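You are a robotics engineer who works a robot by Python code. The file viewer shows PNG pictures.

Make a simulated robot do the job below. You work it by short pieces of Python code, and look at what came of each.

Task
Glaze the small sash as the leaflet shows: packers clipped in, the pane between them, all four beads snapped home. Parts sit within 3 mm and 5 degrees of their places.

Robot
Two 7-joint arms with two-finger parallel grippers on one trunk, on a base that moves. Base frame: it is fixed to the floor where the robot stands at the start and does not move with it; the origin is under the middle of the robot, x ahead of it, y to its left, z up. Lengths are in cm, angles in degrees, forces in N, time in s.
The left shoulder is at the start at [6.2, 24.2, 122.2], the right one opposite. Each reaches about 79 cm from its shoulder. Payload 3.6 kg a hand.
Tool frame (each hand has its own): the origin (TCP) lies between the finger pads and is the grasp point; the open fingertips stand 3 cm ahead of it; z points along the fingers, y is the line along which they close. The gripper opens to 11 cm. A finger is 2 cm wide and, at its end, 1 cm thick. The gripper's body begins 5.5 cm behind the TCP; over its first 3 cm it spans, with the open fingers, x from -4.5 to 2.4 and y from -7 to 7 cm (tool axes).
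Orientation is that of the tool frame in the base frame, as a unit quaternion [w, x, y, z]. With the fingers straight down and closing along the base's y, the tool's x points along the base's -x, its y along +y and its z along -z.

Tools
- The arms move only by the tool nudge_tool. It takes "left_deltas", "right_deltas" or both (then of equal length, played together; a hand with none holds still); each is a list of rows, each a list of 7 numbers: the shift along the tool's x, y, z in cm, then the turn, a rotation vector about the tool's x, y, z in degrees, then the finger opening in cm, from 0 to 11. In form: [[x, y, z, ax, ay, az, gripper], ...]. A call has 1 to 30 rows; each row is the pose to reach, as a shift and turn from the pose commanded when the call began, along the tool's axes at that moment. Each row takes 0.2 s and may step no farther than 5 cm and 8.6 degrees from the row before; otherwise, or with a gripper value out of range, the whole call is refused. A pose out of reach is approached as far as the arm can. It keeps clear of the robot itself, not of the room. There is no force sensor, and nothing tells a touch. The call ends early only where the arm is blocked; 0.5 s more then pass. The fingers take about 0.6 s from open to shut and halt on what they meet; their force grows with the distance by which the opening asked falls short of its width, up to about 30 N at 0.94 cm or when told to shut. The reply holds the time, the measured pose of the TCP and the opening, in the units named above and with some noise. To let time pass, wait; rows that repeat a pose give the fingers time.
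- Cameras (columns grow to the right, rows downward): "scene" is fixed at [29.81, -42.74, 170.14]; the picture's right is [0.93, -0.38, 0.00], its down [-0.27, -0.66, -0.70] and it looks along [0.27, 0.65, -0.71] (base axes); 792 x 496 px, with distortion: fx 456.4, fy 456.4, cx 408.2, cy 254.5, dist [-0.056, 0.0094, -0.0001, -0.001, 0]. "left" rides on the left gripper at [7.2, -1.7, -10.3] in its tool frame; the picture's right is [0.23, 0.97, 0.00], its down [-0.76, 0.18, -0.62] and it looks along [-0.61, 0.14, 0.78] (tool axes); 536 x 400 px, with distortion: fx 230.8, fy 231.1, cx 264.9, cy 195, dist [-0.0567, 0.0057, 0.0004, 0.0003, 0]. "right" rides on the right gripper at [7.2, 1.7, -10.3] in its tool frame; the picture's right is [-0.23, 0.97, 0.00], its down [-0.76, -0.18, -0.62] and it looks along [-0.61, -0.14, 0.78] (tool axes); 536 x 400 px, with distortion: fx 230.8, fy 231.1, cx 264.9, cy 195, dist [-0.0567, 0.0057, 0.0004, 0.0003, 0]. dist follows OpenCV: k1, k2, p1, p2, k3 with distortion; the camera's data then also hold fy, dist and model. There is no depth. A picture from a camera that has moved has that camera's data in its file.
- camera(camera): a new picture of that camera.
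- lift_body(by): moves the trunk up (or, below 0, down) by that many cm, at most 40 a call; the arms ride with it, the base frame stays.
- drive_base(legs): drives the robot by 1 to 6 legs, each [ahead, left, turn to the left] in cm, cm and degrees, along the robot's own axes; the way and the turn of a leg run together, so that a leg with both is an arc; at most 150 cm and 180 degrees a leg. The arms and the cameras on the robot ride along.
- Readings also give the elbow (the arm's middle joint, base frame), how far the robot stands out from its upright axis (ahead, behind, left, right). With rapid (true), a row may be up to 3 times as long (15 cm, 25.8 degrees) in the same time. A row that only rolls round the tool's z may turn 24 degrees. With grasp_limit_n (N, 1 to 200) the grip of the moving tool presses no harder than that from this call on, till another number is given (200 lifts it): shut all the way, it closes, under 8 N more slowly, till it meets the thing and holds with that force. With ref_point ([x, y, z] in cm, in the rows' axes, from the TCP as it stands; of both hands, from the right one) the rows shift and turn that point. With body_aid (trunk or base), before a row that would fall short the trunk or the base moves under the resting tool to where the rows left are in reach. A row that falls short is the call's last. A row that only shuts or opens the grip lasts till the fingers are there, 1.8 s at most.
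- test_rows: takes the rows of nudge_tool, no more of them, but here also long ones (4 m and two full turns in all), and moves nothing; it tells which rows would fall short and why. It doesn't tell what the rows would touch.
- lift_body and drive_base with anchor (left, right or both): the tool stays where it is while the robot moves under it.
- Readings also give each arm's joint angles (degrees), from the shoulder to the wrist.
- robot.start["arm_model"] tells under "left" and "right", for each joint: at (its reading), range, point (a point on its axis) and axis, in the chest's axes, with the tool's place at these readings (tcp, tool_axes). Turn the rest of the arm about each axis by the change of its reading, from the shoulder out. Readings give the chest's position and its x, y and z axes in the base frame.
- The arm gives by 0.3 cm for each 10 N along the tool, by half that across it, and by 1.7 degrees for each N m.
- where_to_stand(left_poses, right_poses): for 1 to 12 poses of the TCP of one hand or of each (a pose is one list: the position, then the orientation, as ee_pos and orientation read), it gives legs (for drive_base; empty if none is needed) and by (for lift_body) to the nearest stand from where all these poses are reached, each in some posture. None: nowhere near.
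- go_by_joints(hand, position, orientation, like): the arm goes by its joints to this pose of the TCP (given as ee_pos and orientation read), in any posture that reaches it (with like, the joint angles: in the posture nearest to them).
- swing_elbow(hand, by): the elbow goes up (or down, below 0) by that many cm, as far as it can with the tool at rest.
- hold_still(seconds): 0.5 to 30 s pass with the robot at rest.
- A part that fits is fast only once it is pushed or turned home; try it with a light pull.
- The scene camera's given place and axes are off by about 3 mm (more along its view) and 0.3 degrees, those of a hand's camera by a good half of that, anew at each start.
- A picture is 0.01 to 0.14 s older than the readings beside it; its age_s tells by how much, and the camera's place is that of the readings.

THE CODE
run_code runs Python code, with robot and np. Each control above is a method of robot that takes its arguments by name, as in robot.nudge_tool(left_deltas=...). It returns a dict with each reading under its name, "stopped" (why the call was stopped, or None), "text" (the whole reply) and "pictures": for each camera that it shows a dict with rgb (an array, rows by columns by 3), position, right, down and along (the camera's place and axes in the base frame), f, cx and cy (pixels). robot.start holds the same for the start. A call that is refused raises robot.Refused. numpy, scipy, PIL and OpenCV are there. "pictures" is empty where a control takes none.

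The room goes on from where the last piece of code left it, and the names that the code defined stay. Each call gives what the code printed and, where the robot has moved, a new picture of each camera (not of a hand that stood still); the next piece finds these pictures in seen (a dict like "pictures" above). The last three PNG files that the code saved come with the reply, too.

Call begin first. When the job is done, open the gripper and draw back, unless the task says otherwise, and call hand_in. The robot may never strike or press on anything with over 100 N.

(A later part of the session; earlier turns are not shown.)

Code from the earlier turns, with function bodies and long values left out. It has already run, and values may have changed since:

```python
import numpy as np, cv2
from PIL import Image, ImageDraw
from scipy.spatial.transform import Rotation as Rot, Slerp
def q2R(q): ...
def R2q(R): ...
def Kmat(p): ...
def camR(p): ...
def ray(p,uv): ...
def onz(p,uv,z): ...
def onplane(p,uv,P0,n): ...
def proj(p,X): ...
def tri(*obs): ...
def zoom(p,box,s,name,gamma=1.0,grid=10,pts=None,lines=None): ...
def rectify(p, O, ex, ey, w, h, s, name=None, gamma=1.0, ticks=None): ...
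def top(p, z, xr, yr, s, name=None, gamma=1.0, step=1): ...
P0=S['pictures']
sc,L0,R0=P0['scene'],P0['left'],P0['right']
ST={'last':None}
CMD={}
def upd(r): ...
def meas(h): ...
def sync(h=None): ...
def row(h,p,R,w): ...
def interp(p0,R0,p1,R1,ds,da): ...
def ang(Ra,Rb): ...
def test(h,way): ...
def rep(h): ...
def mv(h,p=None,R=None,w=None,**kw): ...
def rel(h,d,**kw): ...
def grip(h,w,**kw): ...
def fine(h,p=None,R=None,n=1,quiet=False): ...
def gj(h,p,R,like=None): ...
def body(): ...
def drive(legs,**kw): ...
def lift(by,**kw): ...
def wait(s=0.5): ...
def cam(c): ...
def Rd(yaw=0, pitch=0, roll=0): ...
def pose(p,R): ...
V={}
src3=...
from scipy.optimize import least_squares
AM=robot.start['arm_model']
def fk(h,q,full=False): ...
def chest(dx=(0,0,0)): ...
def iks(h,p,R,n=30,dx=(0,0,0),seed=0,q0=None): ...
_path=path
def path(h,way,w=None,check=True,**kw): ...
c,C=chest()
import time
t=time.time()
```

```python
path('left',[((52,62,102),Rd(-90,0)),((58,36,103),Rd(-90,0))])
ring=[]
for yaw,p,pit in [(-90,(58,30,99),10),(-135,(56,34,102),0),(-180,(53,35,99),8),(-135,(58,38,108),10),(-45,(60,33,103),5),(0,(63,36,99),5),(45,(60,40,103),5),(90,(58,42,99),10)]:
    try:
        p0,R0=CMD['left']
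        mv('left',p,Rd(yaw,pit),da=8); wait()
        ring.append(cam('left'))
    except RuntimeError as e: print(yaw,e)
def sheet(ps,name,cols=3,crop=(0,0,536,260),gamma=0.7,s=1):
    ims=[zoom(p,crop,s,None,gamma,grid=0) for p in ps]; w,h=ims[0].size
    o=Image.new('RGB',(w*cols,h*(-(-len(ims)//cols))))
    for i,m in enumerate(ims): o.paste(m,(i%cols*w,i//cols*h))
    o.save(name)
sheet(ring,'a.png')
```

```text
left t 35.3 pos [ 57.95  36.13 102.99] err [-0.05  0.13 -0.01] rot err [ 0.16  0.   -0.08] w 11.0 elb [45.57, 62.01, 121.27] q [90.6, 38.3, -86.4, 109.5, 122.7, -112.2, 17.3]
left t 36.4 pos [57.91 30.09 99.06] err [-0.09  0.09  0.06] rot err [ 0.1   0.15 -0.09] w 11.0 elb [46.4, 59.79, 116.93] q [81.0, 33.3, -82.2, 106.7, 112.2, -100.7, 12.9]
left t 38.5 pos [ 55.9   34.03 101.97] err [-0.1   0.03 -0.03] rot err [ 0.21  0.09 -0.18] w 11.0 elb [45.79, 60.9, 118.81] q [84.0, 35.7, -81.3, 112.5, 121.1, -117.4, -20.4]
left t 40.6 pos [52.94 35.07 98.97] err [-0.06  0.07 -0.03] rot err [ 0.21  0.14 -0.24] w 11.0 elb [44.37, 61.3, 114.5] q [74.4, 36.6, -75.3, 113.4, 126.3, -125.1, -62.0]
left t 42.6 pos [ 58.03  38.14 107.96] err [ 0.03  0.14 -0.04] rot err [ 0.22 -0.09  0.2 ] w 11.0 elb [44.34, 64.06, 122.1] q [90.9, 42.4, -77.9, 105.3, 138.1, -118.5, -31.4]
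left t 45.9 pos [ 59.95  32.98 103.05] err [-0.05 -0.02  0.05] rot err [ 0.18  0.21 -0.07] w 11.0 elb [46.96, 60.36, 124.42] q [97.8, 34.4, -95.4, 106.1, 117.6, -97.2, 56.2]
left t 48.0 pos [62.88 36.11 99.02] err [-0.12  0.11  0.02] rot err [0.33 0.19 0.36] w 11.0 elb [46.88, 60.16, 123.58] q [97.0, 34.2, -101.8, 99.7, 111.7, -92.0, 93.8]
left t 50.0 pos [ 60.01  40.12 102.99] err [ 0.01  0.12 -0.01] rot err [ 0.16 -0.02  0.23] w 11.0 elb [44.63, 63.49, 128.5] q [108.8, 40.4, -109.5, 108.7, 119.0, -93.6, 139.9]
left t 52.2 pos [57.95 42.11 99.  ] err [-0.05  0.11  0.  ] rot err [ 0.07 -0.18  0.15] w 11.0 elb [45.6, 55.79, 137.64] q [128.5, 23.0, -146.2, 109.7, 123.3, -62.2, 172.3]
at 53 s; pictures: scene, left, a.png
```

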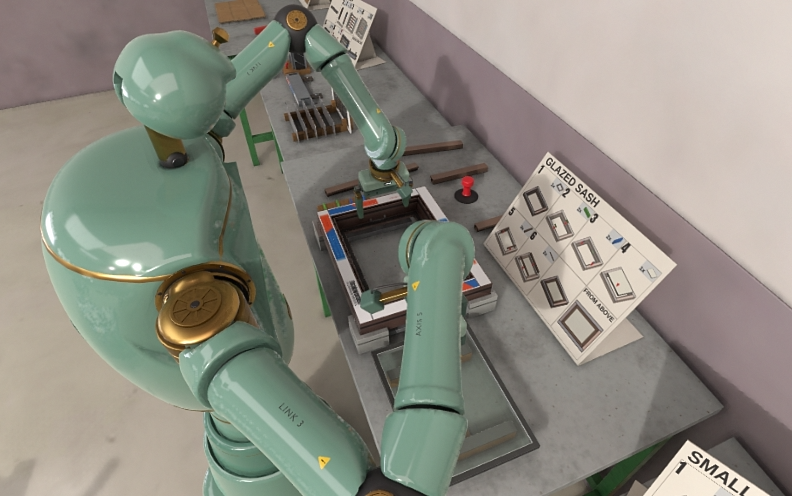

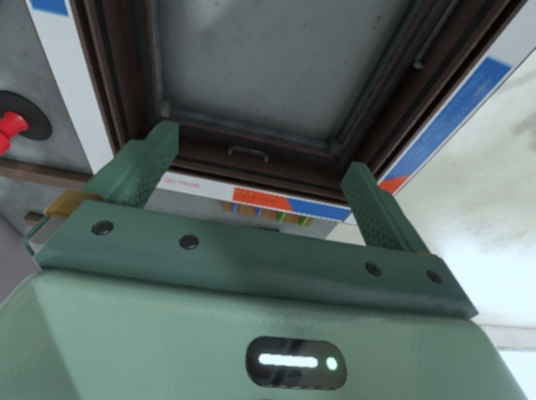

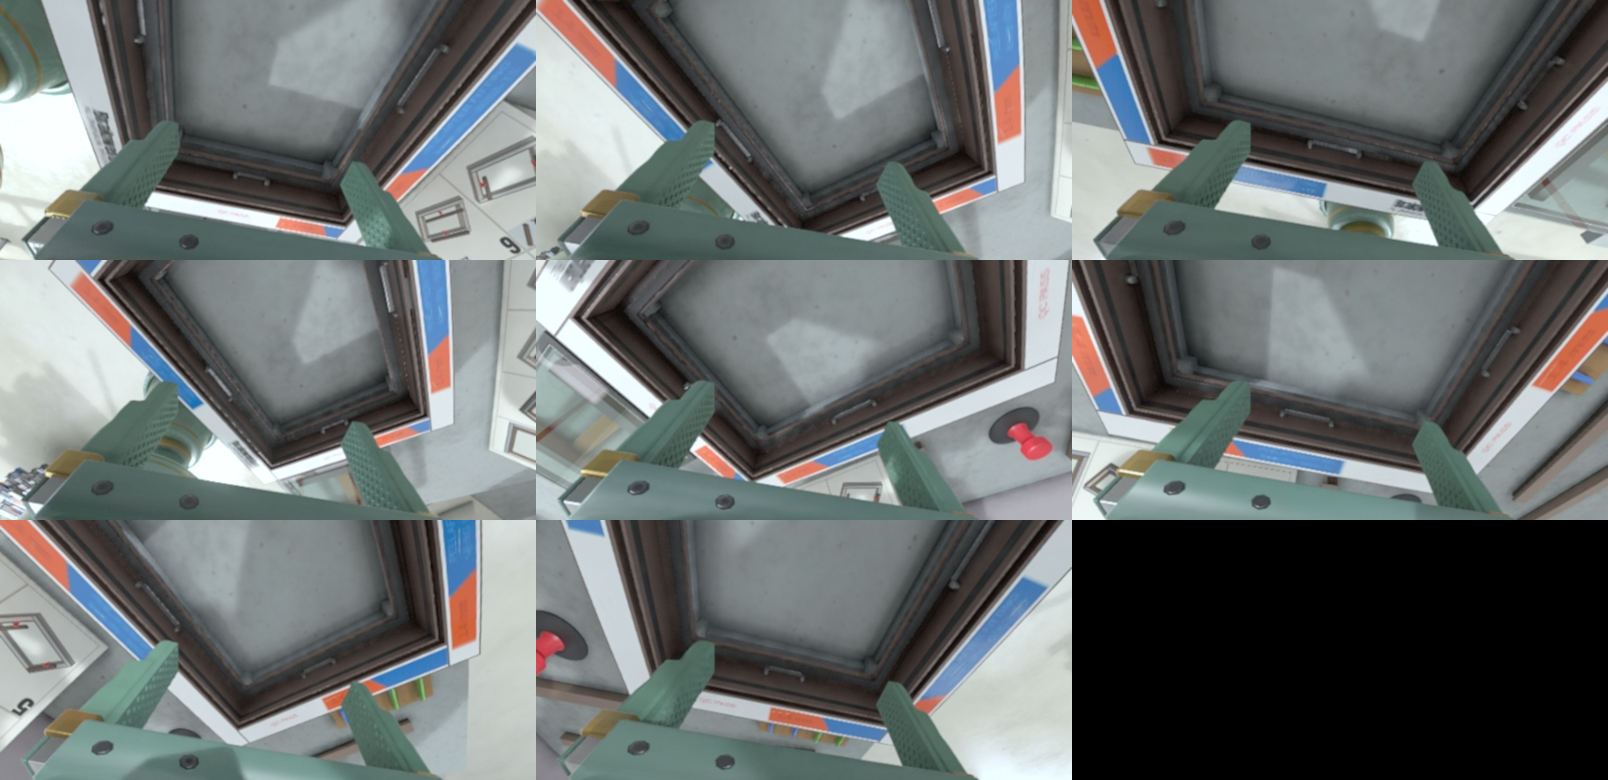

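```python
from scipy.ndimage import map_coordinates, gaussian_filter1d
def mkmask(poly):
    m=np.ones((400,536),np.uint8); cv2.fillPoly(m,[np.array(poly,np.int32)],0); return cv2.erode(m,np.ones((9,9),np.uint8))
MASK={'left':mkmask([(0,400),(0,300),(18,236),(50,192),(75,188),(128,138),(145,138),(162,118),(180,120),(180,155),(145,208),(365,242),(338,184),(350,158),(368,162),(380,186),(392,190),(442,256),(480,315),(536,390),(536,400)]),
      'right':mkmask([(15,400),(68,310),(88,255),(143,192),(170,160),(184,162),(194,184),(170,246),(388,210),(352,158),(352,124),(372,122),(388,142),(402,142),(452,196),(468,196),(484,218),(495,265),(536,310),(536,400)]),
      'scene':np.ones((496,792),np.uint8)}
def corr(p,c):
    R=camR(p); q=dict(p); q['position']=np.array(p['position'])+R@c[:3]
    R2=R@Rot.from_rotvec(np.radians(c[3:6])).as_matrix(); q['right'],q['down'],q['along']=R2.T; return q
def F2W(F,P):
    P=np.array(P,float); c,s=np.cos(np.radians(F[2])),np.sin(np.radians(F[2]))
    return np.stack([F[0]+c*P[...,0]-s*P[...,1],F[1]+s*P[...,0]+c*P[...,1],P[...,2]],-1)
SIDES={'far':(np.array([1,0,0.]),np.array([0,1,0.])),'near':(np.array([-1,0,0.]),np.array([0,-1,0.])),'left':(np.array([0,1,0.]),np.array([-1,0,0.])),'right':(np.array([0,-1,0.]),np.array([1,0,0.]))}
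def tape_edges(p,name,F,win=4):
    g=(p['rgb']/255.)**2.2; g=g.min(2); out=[]
    for sn,(n,t) in SIDES.items():
        a,b=(F[4],F[5]) if sn in('far','near') else (F[5],F[4])
        for s in np.arange(-b+1,b-1,0.4):
            X=n*a+t*s+[0,0,F[3]]
            u=proj(p,F2W(F,np.array([X,X+n*.1,X+t*.1])))
            if u.min()<-5000: continue
            tt=u[2]-u[0]; tt/=np.linalg.norm(tt); nn=np.array([-tt[1],tt[0]]); nn*=np.sign(nn@(u[1]-u[0]))
            H,W=g.shape
            if not(8<u[0,0]<W-8 and 8<u[0,1]<H-8) or not MASK[name][int(u[0,1]),int(u[0,0])]: continue
            k=np.arange(-win-2,win+2.01,.25); P=u[0]+k[:,None]*nn
            v=np.mean([map_coordinates(g,[(P+j*tt)[:,1],(P+j*tt)[:,0]],order=1) for j in(-1,0,1)],0)
            d=gaussian_filter1d(v,2,order=1); i=8+np.argmax(d[8:-8])
            if d[i]<0.008 or i in(8,len(k)-9): continue
            lo=v[max(0,i-10)]; hi=v[i:i+13].max()
            if lo>0.35*hi: continue
            o=0.5*(d[i-1]-d[i+1])/(d[i-1]-2*d[i]+d[i+1])
            out.append((sn,u[0]+(k[i]+o*.25)*nn))
    return out
views=[('left',p) for p in ring+[L0,V['L1'],V['L2'],V['t1']]]+[('right',p) for p in [R0_ for R0_ in [P0['right'],V['R1'],V['f1'],V['f2'],V['f3'],V['pane1']]]]+[('scene',P0['scene'])]
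views=[(n,p) for n,p in views if isinstance(p,dict)]
def fitframe(views,x0,wins=(6,3,2),fixcam=False):
    x=x0.copy(); idx={'left':6,'right':12,'scene':18}
    for win in wins:
        E=[tape_edges(corr(p,x[idx[n]:idx[n]+6]),n,x[:6],win) for n,p in views]
        def res(x,split=False):
            F=x[:6]; out=[]
            for (n,p),e in zip(views,E):
                if not e: out.append(np.zeros(0)); continue
                q=corr(p,x[idx[n]:idx[n]+6]); d=ray(q,np.array([a[1] for a in e]))
                r=np.zeros(len(e))
                for sn,(nn,t) in SIDES.items():
                    a=F[4] if sn in('far','near') else F[5]
                    A,B=F2W(F,np.array([nn*a+[0,0,F[3]],nn*a+t+[0,0,F[3]]]))
                    N=np.cross(A-q['position'],B-A); N/=np.linalg.norm(N)
                    m=np.array([b[0]==sn for b in e]); r[m]=d[m]@N*q['f']
                out.append(r)
            if split: return out
            pr=np.r_[x[6:9]/.1,x[9:12]/.12,x[12:15]/.1,x[15:18]/.12,x[18:21]/.25,x[21:24]/.2]
            if fixcam: pr=(x[6:]-x0[6:])*1e3
            return np.r_[np.concatenate(out)/1.5,pr]
        o=least_squares(res,x,loss='soft_l1',f_scale=1.0); x=o.x
    print([ (len(r),round(float(np.median(np.abs(r))),2)) for r in res(x,True) if len(r)])
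    return x,np.sqrt(np.diag(np.linalg.inv(o.jac.T@o.jac)))
x0=np.r_[58.6,34.4,0.5,90.7,12.8,17.0,np.zeros(18)]
xf,sd=fitframe(views,x0)
print(xf.reshape(4,6)); print(sd.reshape(4,6))
```

```text
[(116, 0.33), (100, 0.46), (105, 0.29), (170, 0.38), (137, 0.27), (114, 0.52), (130, 0.39), (107, 0.39), (90, 0.43), (240, 0.25), (210, 0.29), (86, 0.08), (172, 0.14), (95, 0.19), (67, 0.54), (87, 0.69), (95, 0.41), (253, 0.22)]
[[58.5  34.2  -0.8  90.62 13.02 17.03]
 [ 0.07 -0.14  0.49  0.08 -0.21 -0.27]
 [-0.12 -0.31  0.02 -0.21  0.03 -0.13]
 [ 0.11  0.09 -0.42 -0.07  0.01 -0.01]]
[[0.01 0.01 0.07 0.08 0.01 0.02]
 [0.04 0.06 0.06 0.06 0.05 0.06]
 [0.06 0.09 0.06 0.12 0.07 0.06]
 [0.22 0.21 0.26 0.11 0.11 0.14]]
at 53 s; pictures: none, as the robot has not moved
```

```python
idx={'left':6,'right':12,'scene':18}
def CC(n,p,x=None):
    x=xf if x is None else x
    return corr(p,x[idx[n]:idx[n]+6])
F=xf[:6]
for n,p in views:
    q=CC(n,p); e=tape_edges(q,n,F,3); s=''
    for sn,(nn,t) in SIDES.items():
        U=[a[1] for a in e if a[0]==sn]
        if len(U)<6: s+='%6s %-18s'%(sn,''); continue
        X=onz(q,np.array(U),F[3]); X=F2W([0,0,-F[2]],X-[F[0],F[1],0])
        a=F[4] if sn in('far','near') else F[5]
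        k=np.polyfit(X@t,X@nn-a,1)
        s+='%6s %5.2f sl%5.2f n%-3d'%(sn,np.median(X@nn-a),np.degrees(k[0]),len(U))
    print(n,q['position'],s)
top(CC('left',ring[3]),F[3],(40,78),(10,58),26,'a.png',0.7,2)
top(CC('left',V['L1']),F[3],(40,78),(10,58),26,'b.png',0.7,2)
```

```text
left [ 56.37  38.86 107.48]    far  0.06 sl 0.41 n36   near  0.10 sl 0.10 n25   left                    right  0.02 sl-0.38 n55 
left [ 59.97  40.21 111.9 ]    far  0.17 sl-0.09 n41   near -0.06 sl-0.06 n51   left                    right -0.07 sl-0.28 n23 
left [ 61.41  36.6  107.75]    far                     near -0.04 sl 0.15 n46   left -0.07 sl-0.04 n25  right  0.01 sl 0.80 n34 
left [ 62.91  45.31 116.51]    far -0.05 sl 0.08 n46   near  0.11 sl-0.11 n80   left                    right -0.02 sl-0.18 n43 
left [ 53.19  37.54 112.36]    far -0.02 sl 0.16 n66   near  0.05 sl-0.11 n13   left  0.12 sl-0.00 n21  right  0.05 sl-0.37 n37 
left [ 55.07  34.31 108.15]    far -0.10 sl-0.11 n55   near                     left -0.07 sl 0.13 n36  right  0.06 sl-0.19 n23 
left [ 55.6   33.46 112.21]    far  0.10 sl 0.01 n51   near -0.01 sl 0.12 n25   left  0.05 sl-0.05 n54  right                   
left [ 59.43  33.54 107.36]    far -0.10 sl 0.07 n27   near  0.04 sl 0.28 n35   left -0.01 sl-0.51 n45  right                   
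left [ 20.99  39.22 131.77]    far                     near -0.09 sl 0.37 n54   left -0.14 sl-0.24 n36  right                   
left [ 35.01  47.25 131.74]    far  0.05 sl 0.86 n46   near -0.07 sl 0.19 n81   left  0.02 sl-0.19 n61  right -0.06 sl-0.16 n52 
left [ 34.75  60.16 131.69]    far -0.22 sl 0.26 n34   near -0.00 sl 0.22 n75   left -0.06 sl-0.17 n61  right -0.24 sl-0.81 n40 
left [ 45.8   61.37 102.92]    far                     near                     left                    right                   
right [ 20.98   3.92 125.13]    far  0.10 sl-1.02 n6    near -0.08 sl 0.63 n45   left  0.01 sl 0.42 n24  right  0.02 sl 0.19 n11 
right [ 34.93  11.85 125.18]    far  0.09 sl-0.27 n9    near -0.02 sl 0.16 n70   left  0.06 sl-0.24 n33  right -0.01 sl-0.21 n60 
right [ 53.61  34.26 104.75]    far -0.02 sl 0.40 n49   near                     left  0.08 sl 0.16 n16  right -0.00 sl 0.02 n30 
right [54.4  34.82 97.36]    far -0.12 sl 0.23 n49   near                     left                    right -0.14 sl-0.25 n17 
right [ 60.46  34.44 106.58]    far  0.08 sl 0.07 n52   near                     left  0.15 sl-0.10 n10  right  0.09 sl 0.33 n25 
right [ 40.35  -6.33 121.83]    far -0.29 sl-0.12 n32   near  0.14 sl 0.05 n11   left                    right  0.08 sl-0.02 n52 
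scene [ 29.78 -43.11 170.38]    far -0.05 sl 0.23 n81   near -0.04 sl 0.18 n60   left -0.05 sl-0.66 n61  right -0.01 sl-0.35 n52
at 53 s; pictures: a.png, b.png
```

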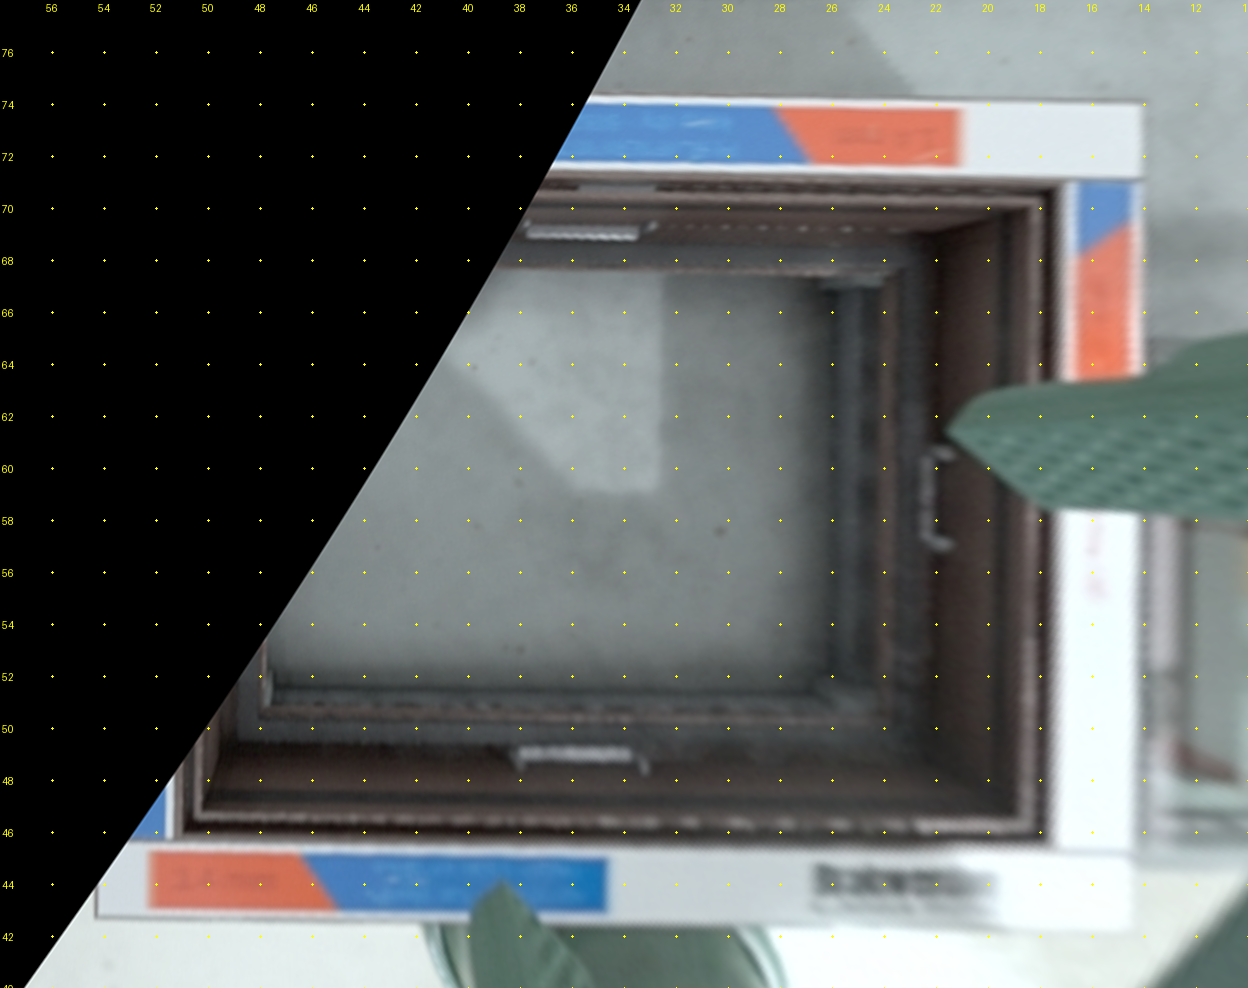

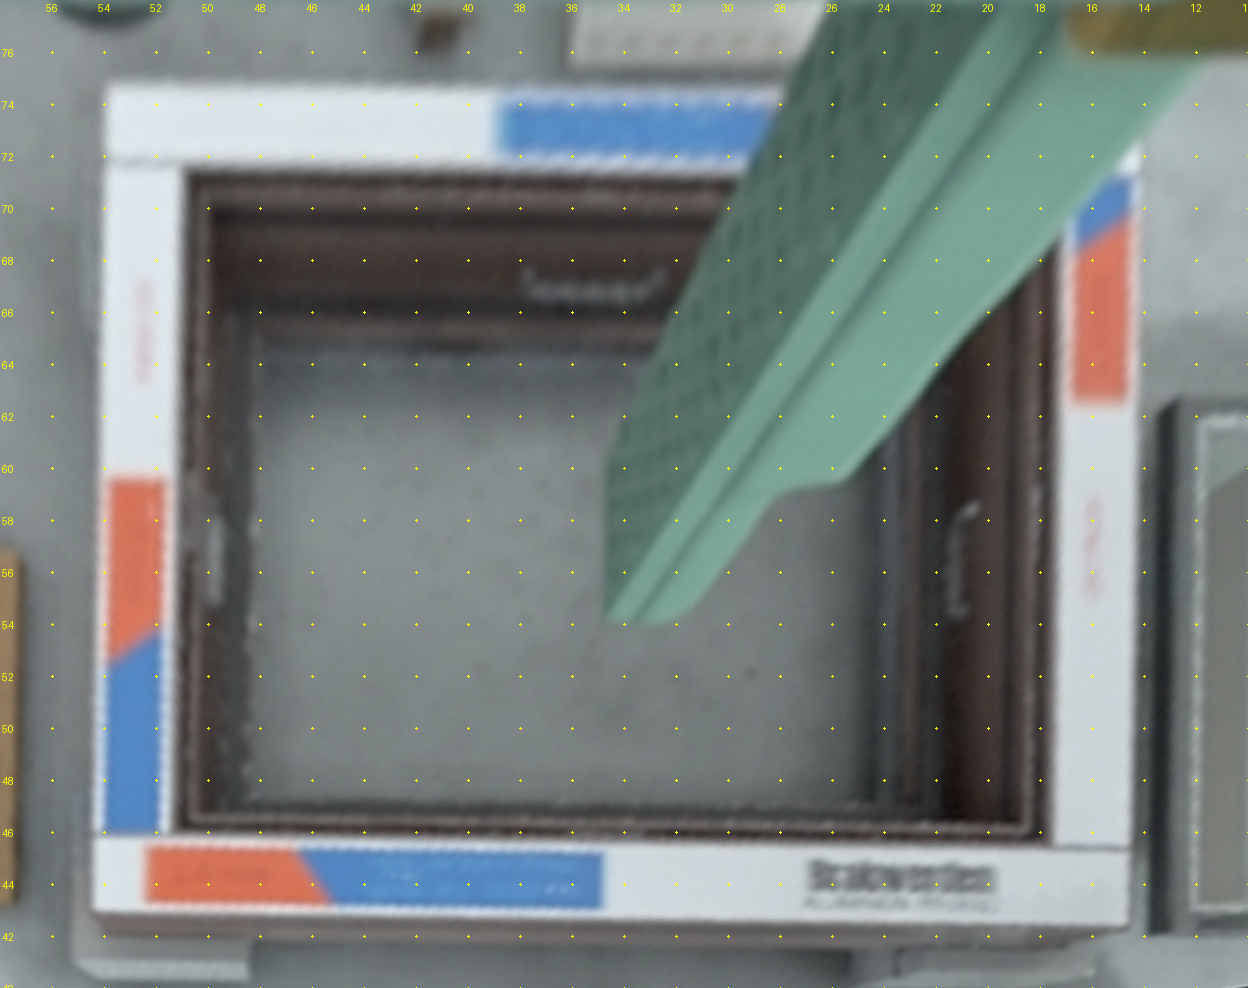

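```python
path('left',[((58,42,100),Rd(0,0)),((58,44,98),Rd(-90,0))],da=8)
cs=[]
for p,pit in [((60,46,93),0),((60,44.5,89),-10),((60,41,89),-10),((60,38,89),-20)]:
    mv('left',p,Rd(-90,pit),ds=2); wait(); cs.append(cam('left'))
sheet(cs,'a.png',cols=2,crop=(60,0,460,240),gamma=0.55,s=2)
```

```text
left t 58.4 pos [57.92 44.12 98.02] err [-0.08  0.12  0.02] rot err [-0.08  0.08 -0.24] w 11.0 elb [41.44, 67.05, 123.91] q [96.7, 49.4, -104.7, 109.9, 113.1, -91.5, -2.6]
left t 59.5 pos [59.95 46.13 93.04] err [-0.05  0.13  0.04] rot err [-0.08  0.24 -0.08] w 11.0 elb [41.93, 66.77, 121.2] q [89.6, 48.6, -104.2, 101.6, 107.2, -86.1, -10.6]
left t 60.9 pos [59.94 44.54 88.95] err [-0.06  0.04 -0.05] rot err [ 0.14 -0.24 -0.1 ] w 11.0 elb [44.91, 62.58, 119.68] q [87.4, 39.6, -109.2, 97.9, 101.0, -90.2, -0.4]
left t 62.3 pos [59.93 41.03 89.06] err [-0.07  0.03  0.06] rot err [-0.02 -0.25  0.06] w 11.0 elb [45.91, 60.63, 119.45] q [87.4, 34.3, -109.1, 96.4, 102.3, -91.3, 3.7]
left t 63.6 pos [59.87 38.11 89.15] err [-0.13  0.11  0.15] rot err [ 0.03 -0.01  0.08] w 11.0 elb [48.78, 55.03, 120.27] q [90.2, 22.7, -114.9, 91.3, 107.4, -98.8, 13.2]
at 64 s; pictures: scene, left, a.png
```

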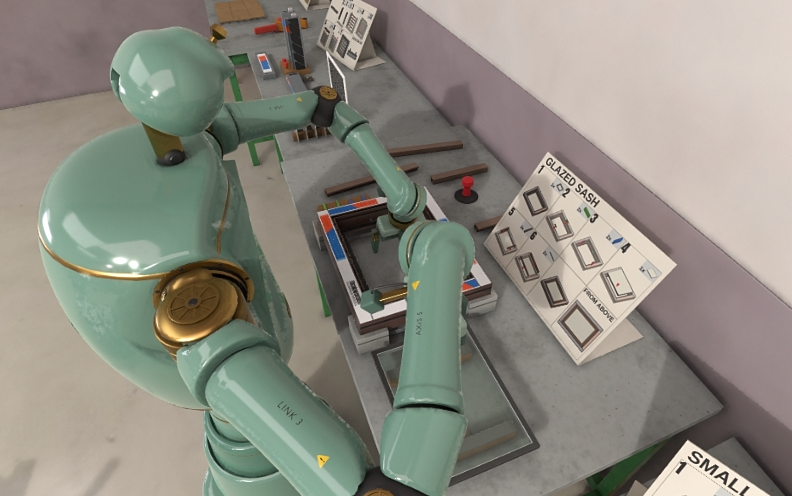

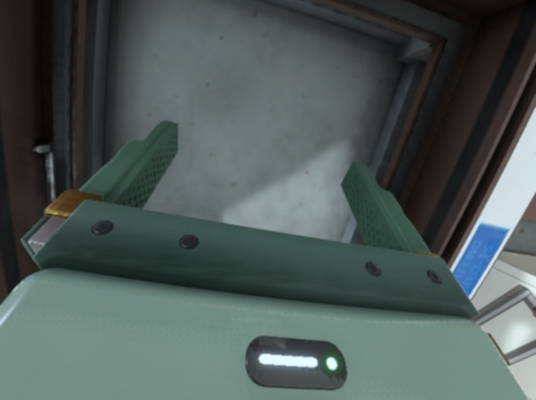

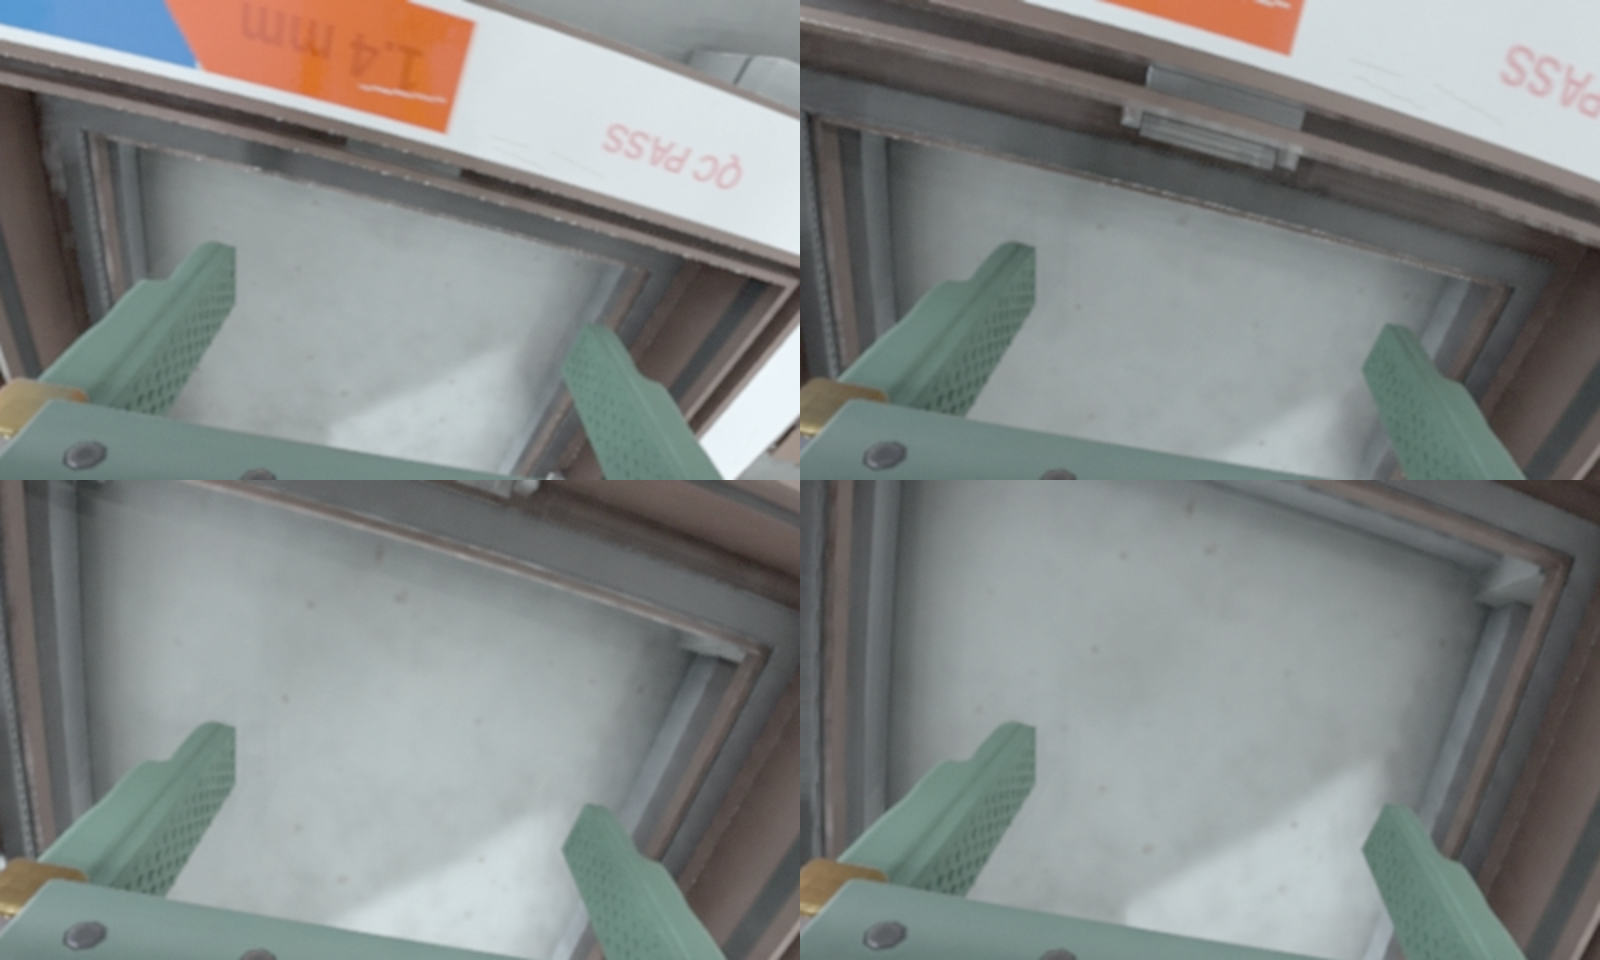

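```python
mv('left',(59.5,42.8,90),Rd(-90,-3),ds=2); wait(); cs.append(cam('left'))
zoom(cs[1],(200,0,340,110),10,'a.png',0.6)
zoom(cs[4],(190,0,330,110),10,'b.png',0.6)
zoom(cs[0],(200,30,340,140),10,'c.png',0.6)
for p in cs: print(CC('left',p)['position'])
```

```text
left t 65.1 pos [59.48 42.95 90.1 ] err [-0.02  0.15  0.1 ] rot err [-0.16 -0.24 -0.17] w 11.0 elb [43.84, 63.88, 119.89] q [87.4, 41.9, -106.8, 100.2, 102.3, -85.2, -3.9]
[ 58.41  53.12 102.98]
[58.28 49.98 99.94]
[58.44 46.46 99.98]
[ 58.45  41.37 100.75]
[ 57.9   49.54 100.29]
at 66 s; pictures: scene, left, a.png, b.png, c.png
```

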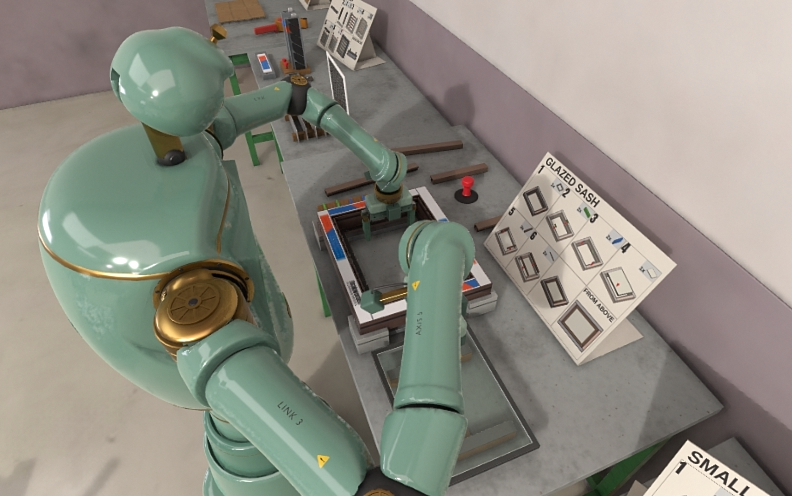

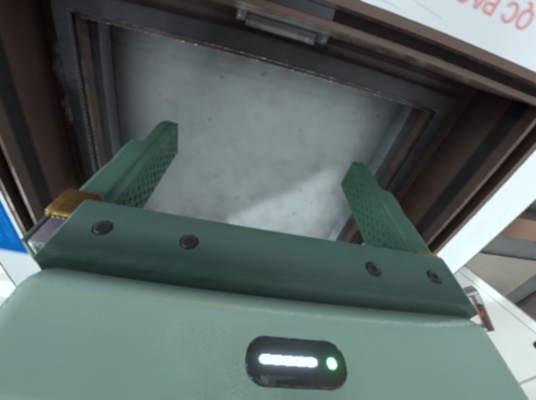

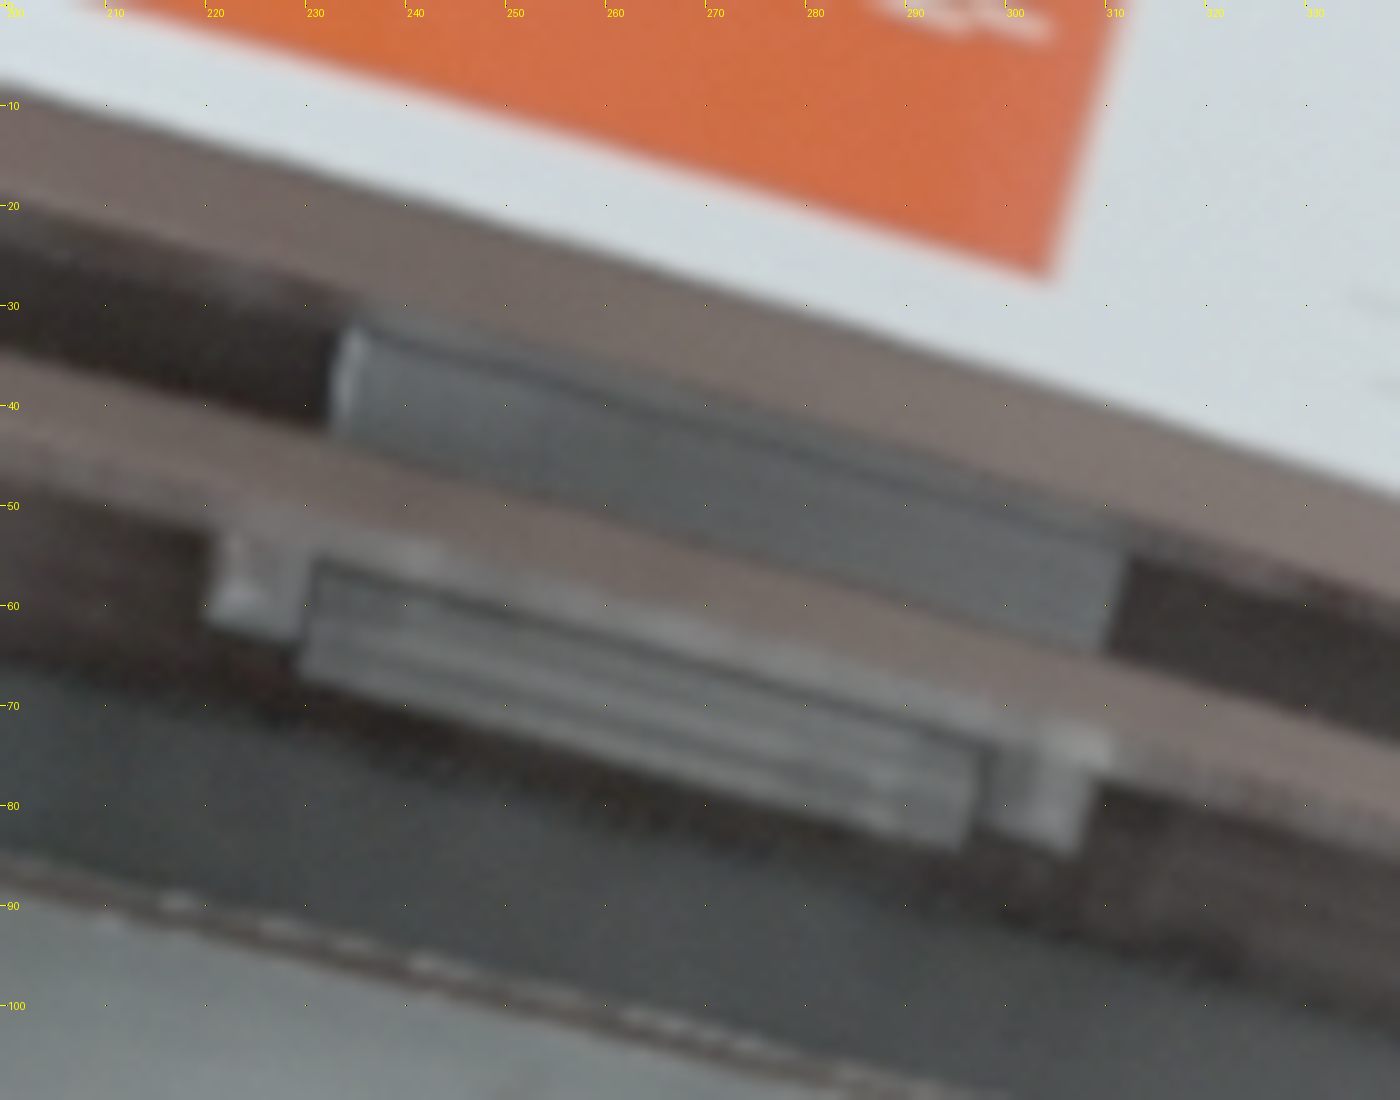

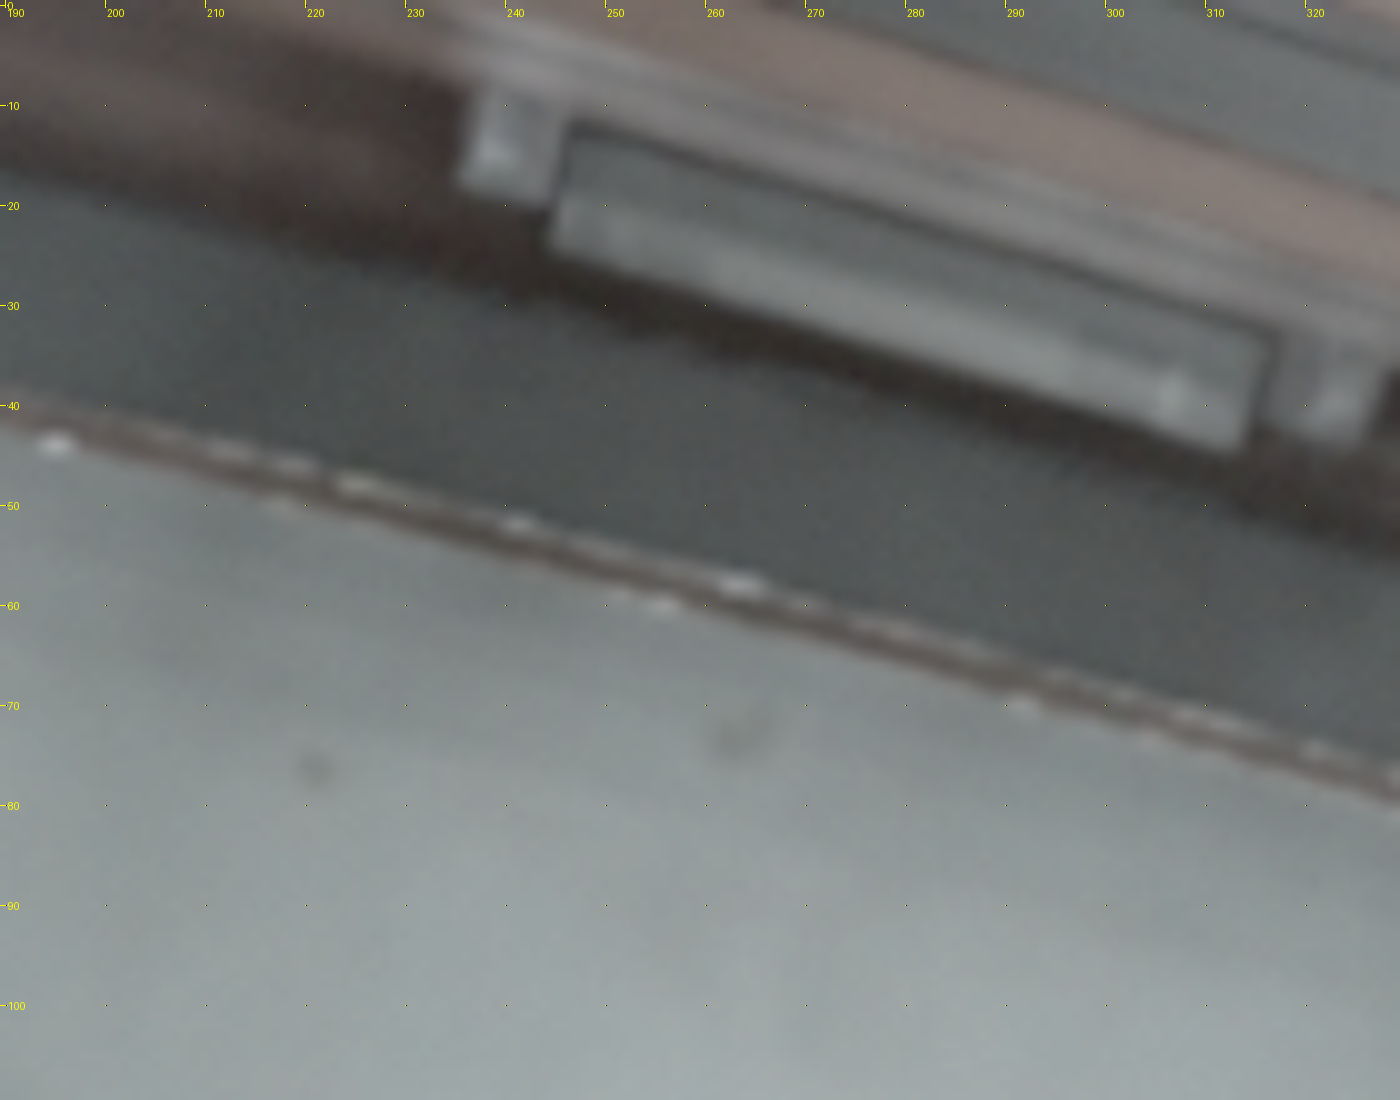

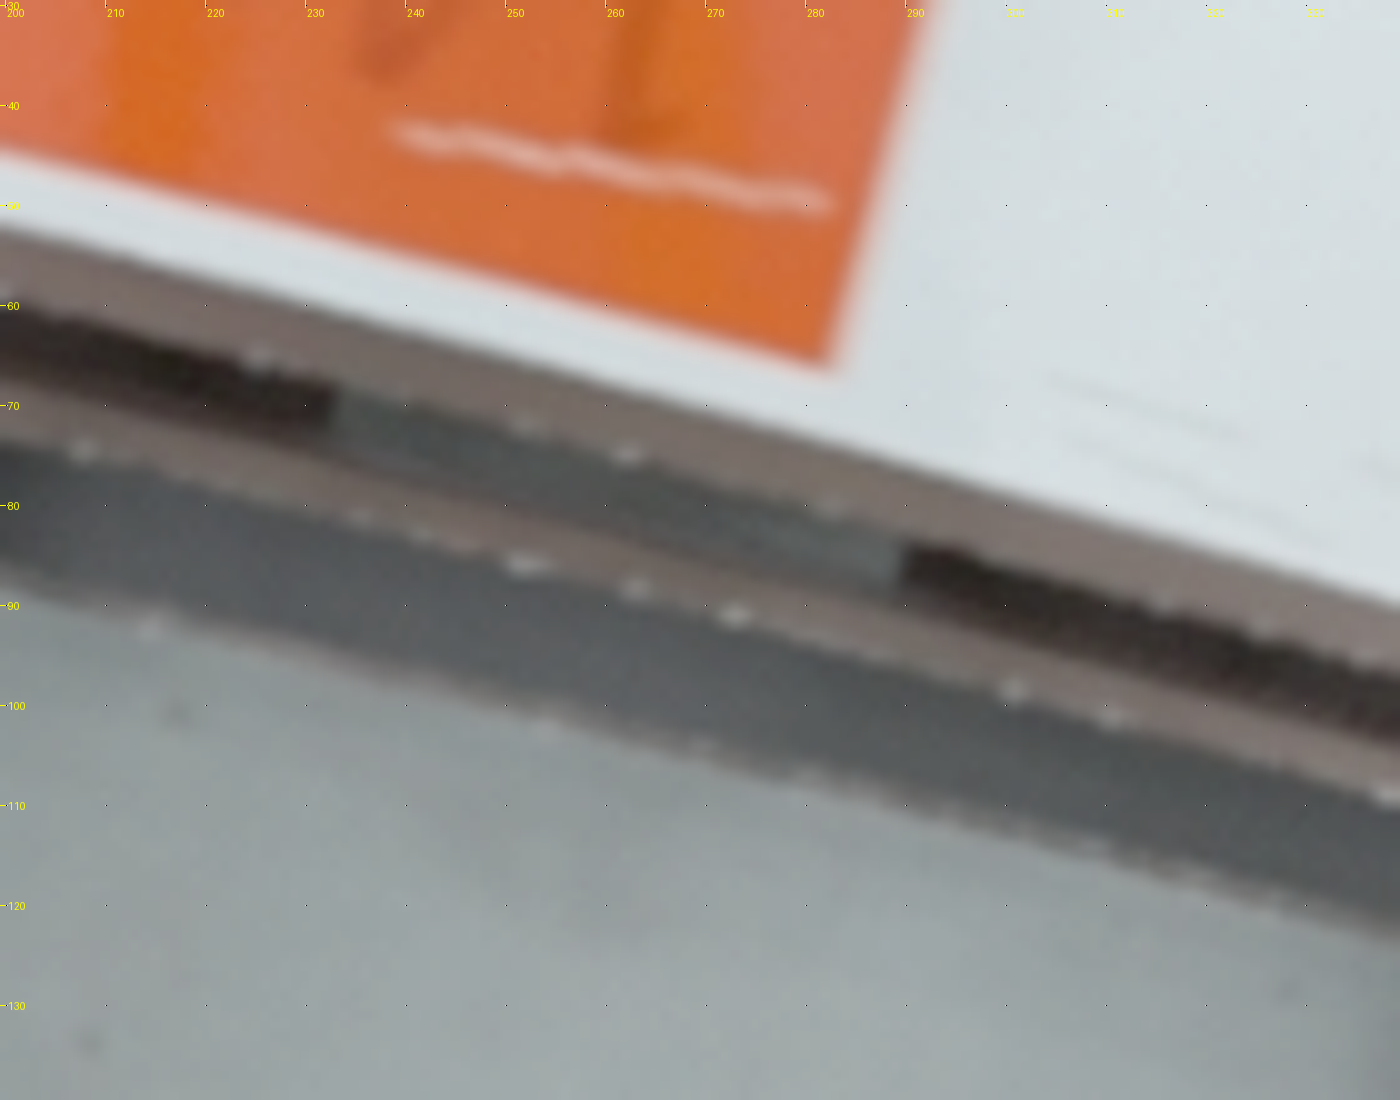

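```python
path('left',[((59.5,38,92),Rd(-90,10)),((59.5,24,89.5),Rd(-90,38))],ds=2); wait(); V['fr']=cam('left')
zoom(V['fr'],(190,60,350,200),8,'a.png',0.55)
path('left',[((59.5,28,97),Rd(-90,25)),((62,35,97),Rd(0,25)),((66,35.5,89.5),Rd(0,38))],ds=2); wait(); V['ff']=cam('left')
zoom(V['ff'],(190,60,350,200),8,'b.png',0.55)
```

```text
left t 68.1 pos [59.55 24.   89.49] err [ 0.05  0.   -0.01] rot err [0.21 0.05 0.15] w 11.0 elb [44.35, 59.29, 111.88] q [69.8, 32.0, -90.4, 92.6, 104.0, -52.5, -24.8]
left t 74.0 pos [65.86 35.53 89.67] err [-0.14  0.03  0.17] rot err [0.03 0.19 0.25] w 11.0 elb [44.85, 60.82, 115.41] q [78.0, 34.9, -104.9, 105.0, 49.7, -78.0, 113.4]
at 74 s; pictures: scene, left, a.png, b.png
```

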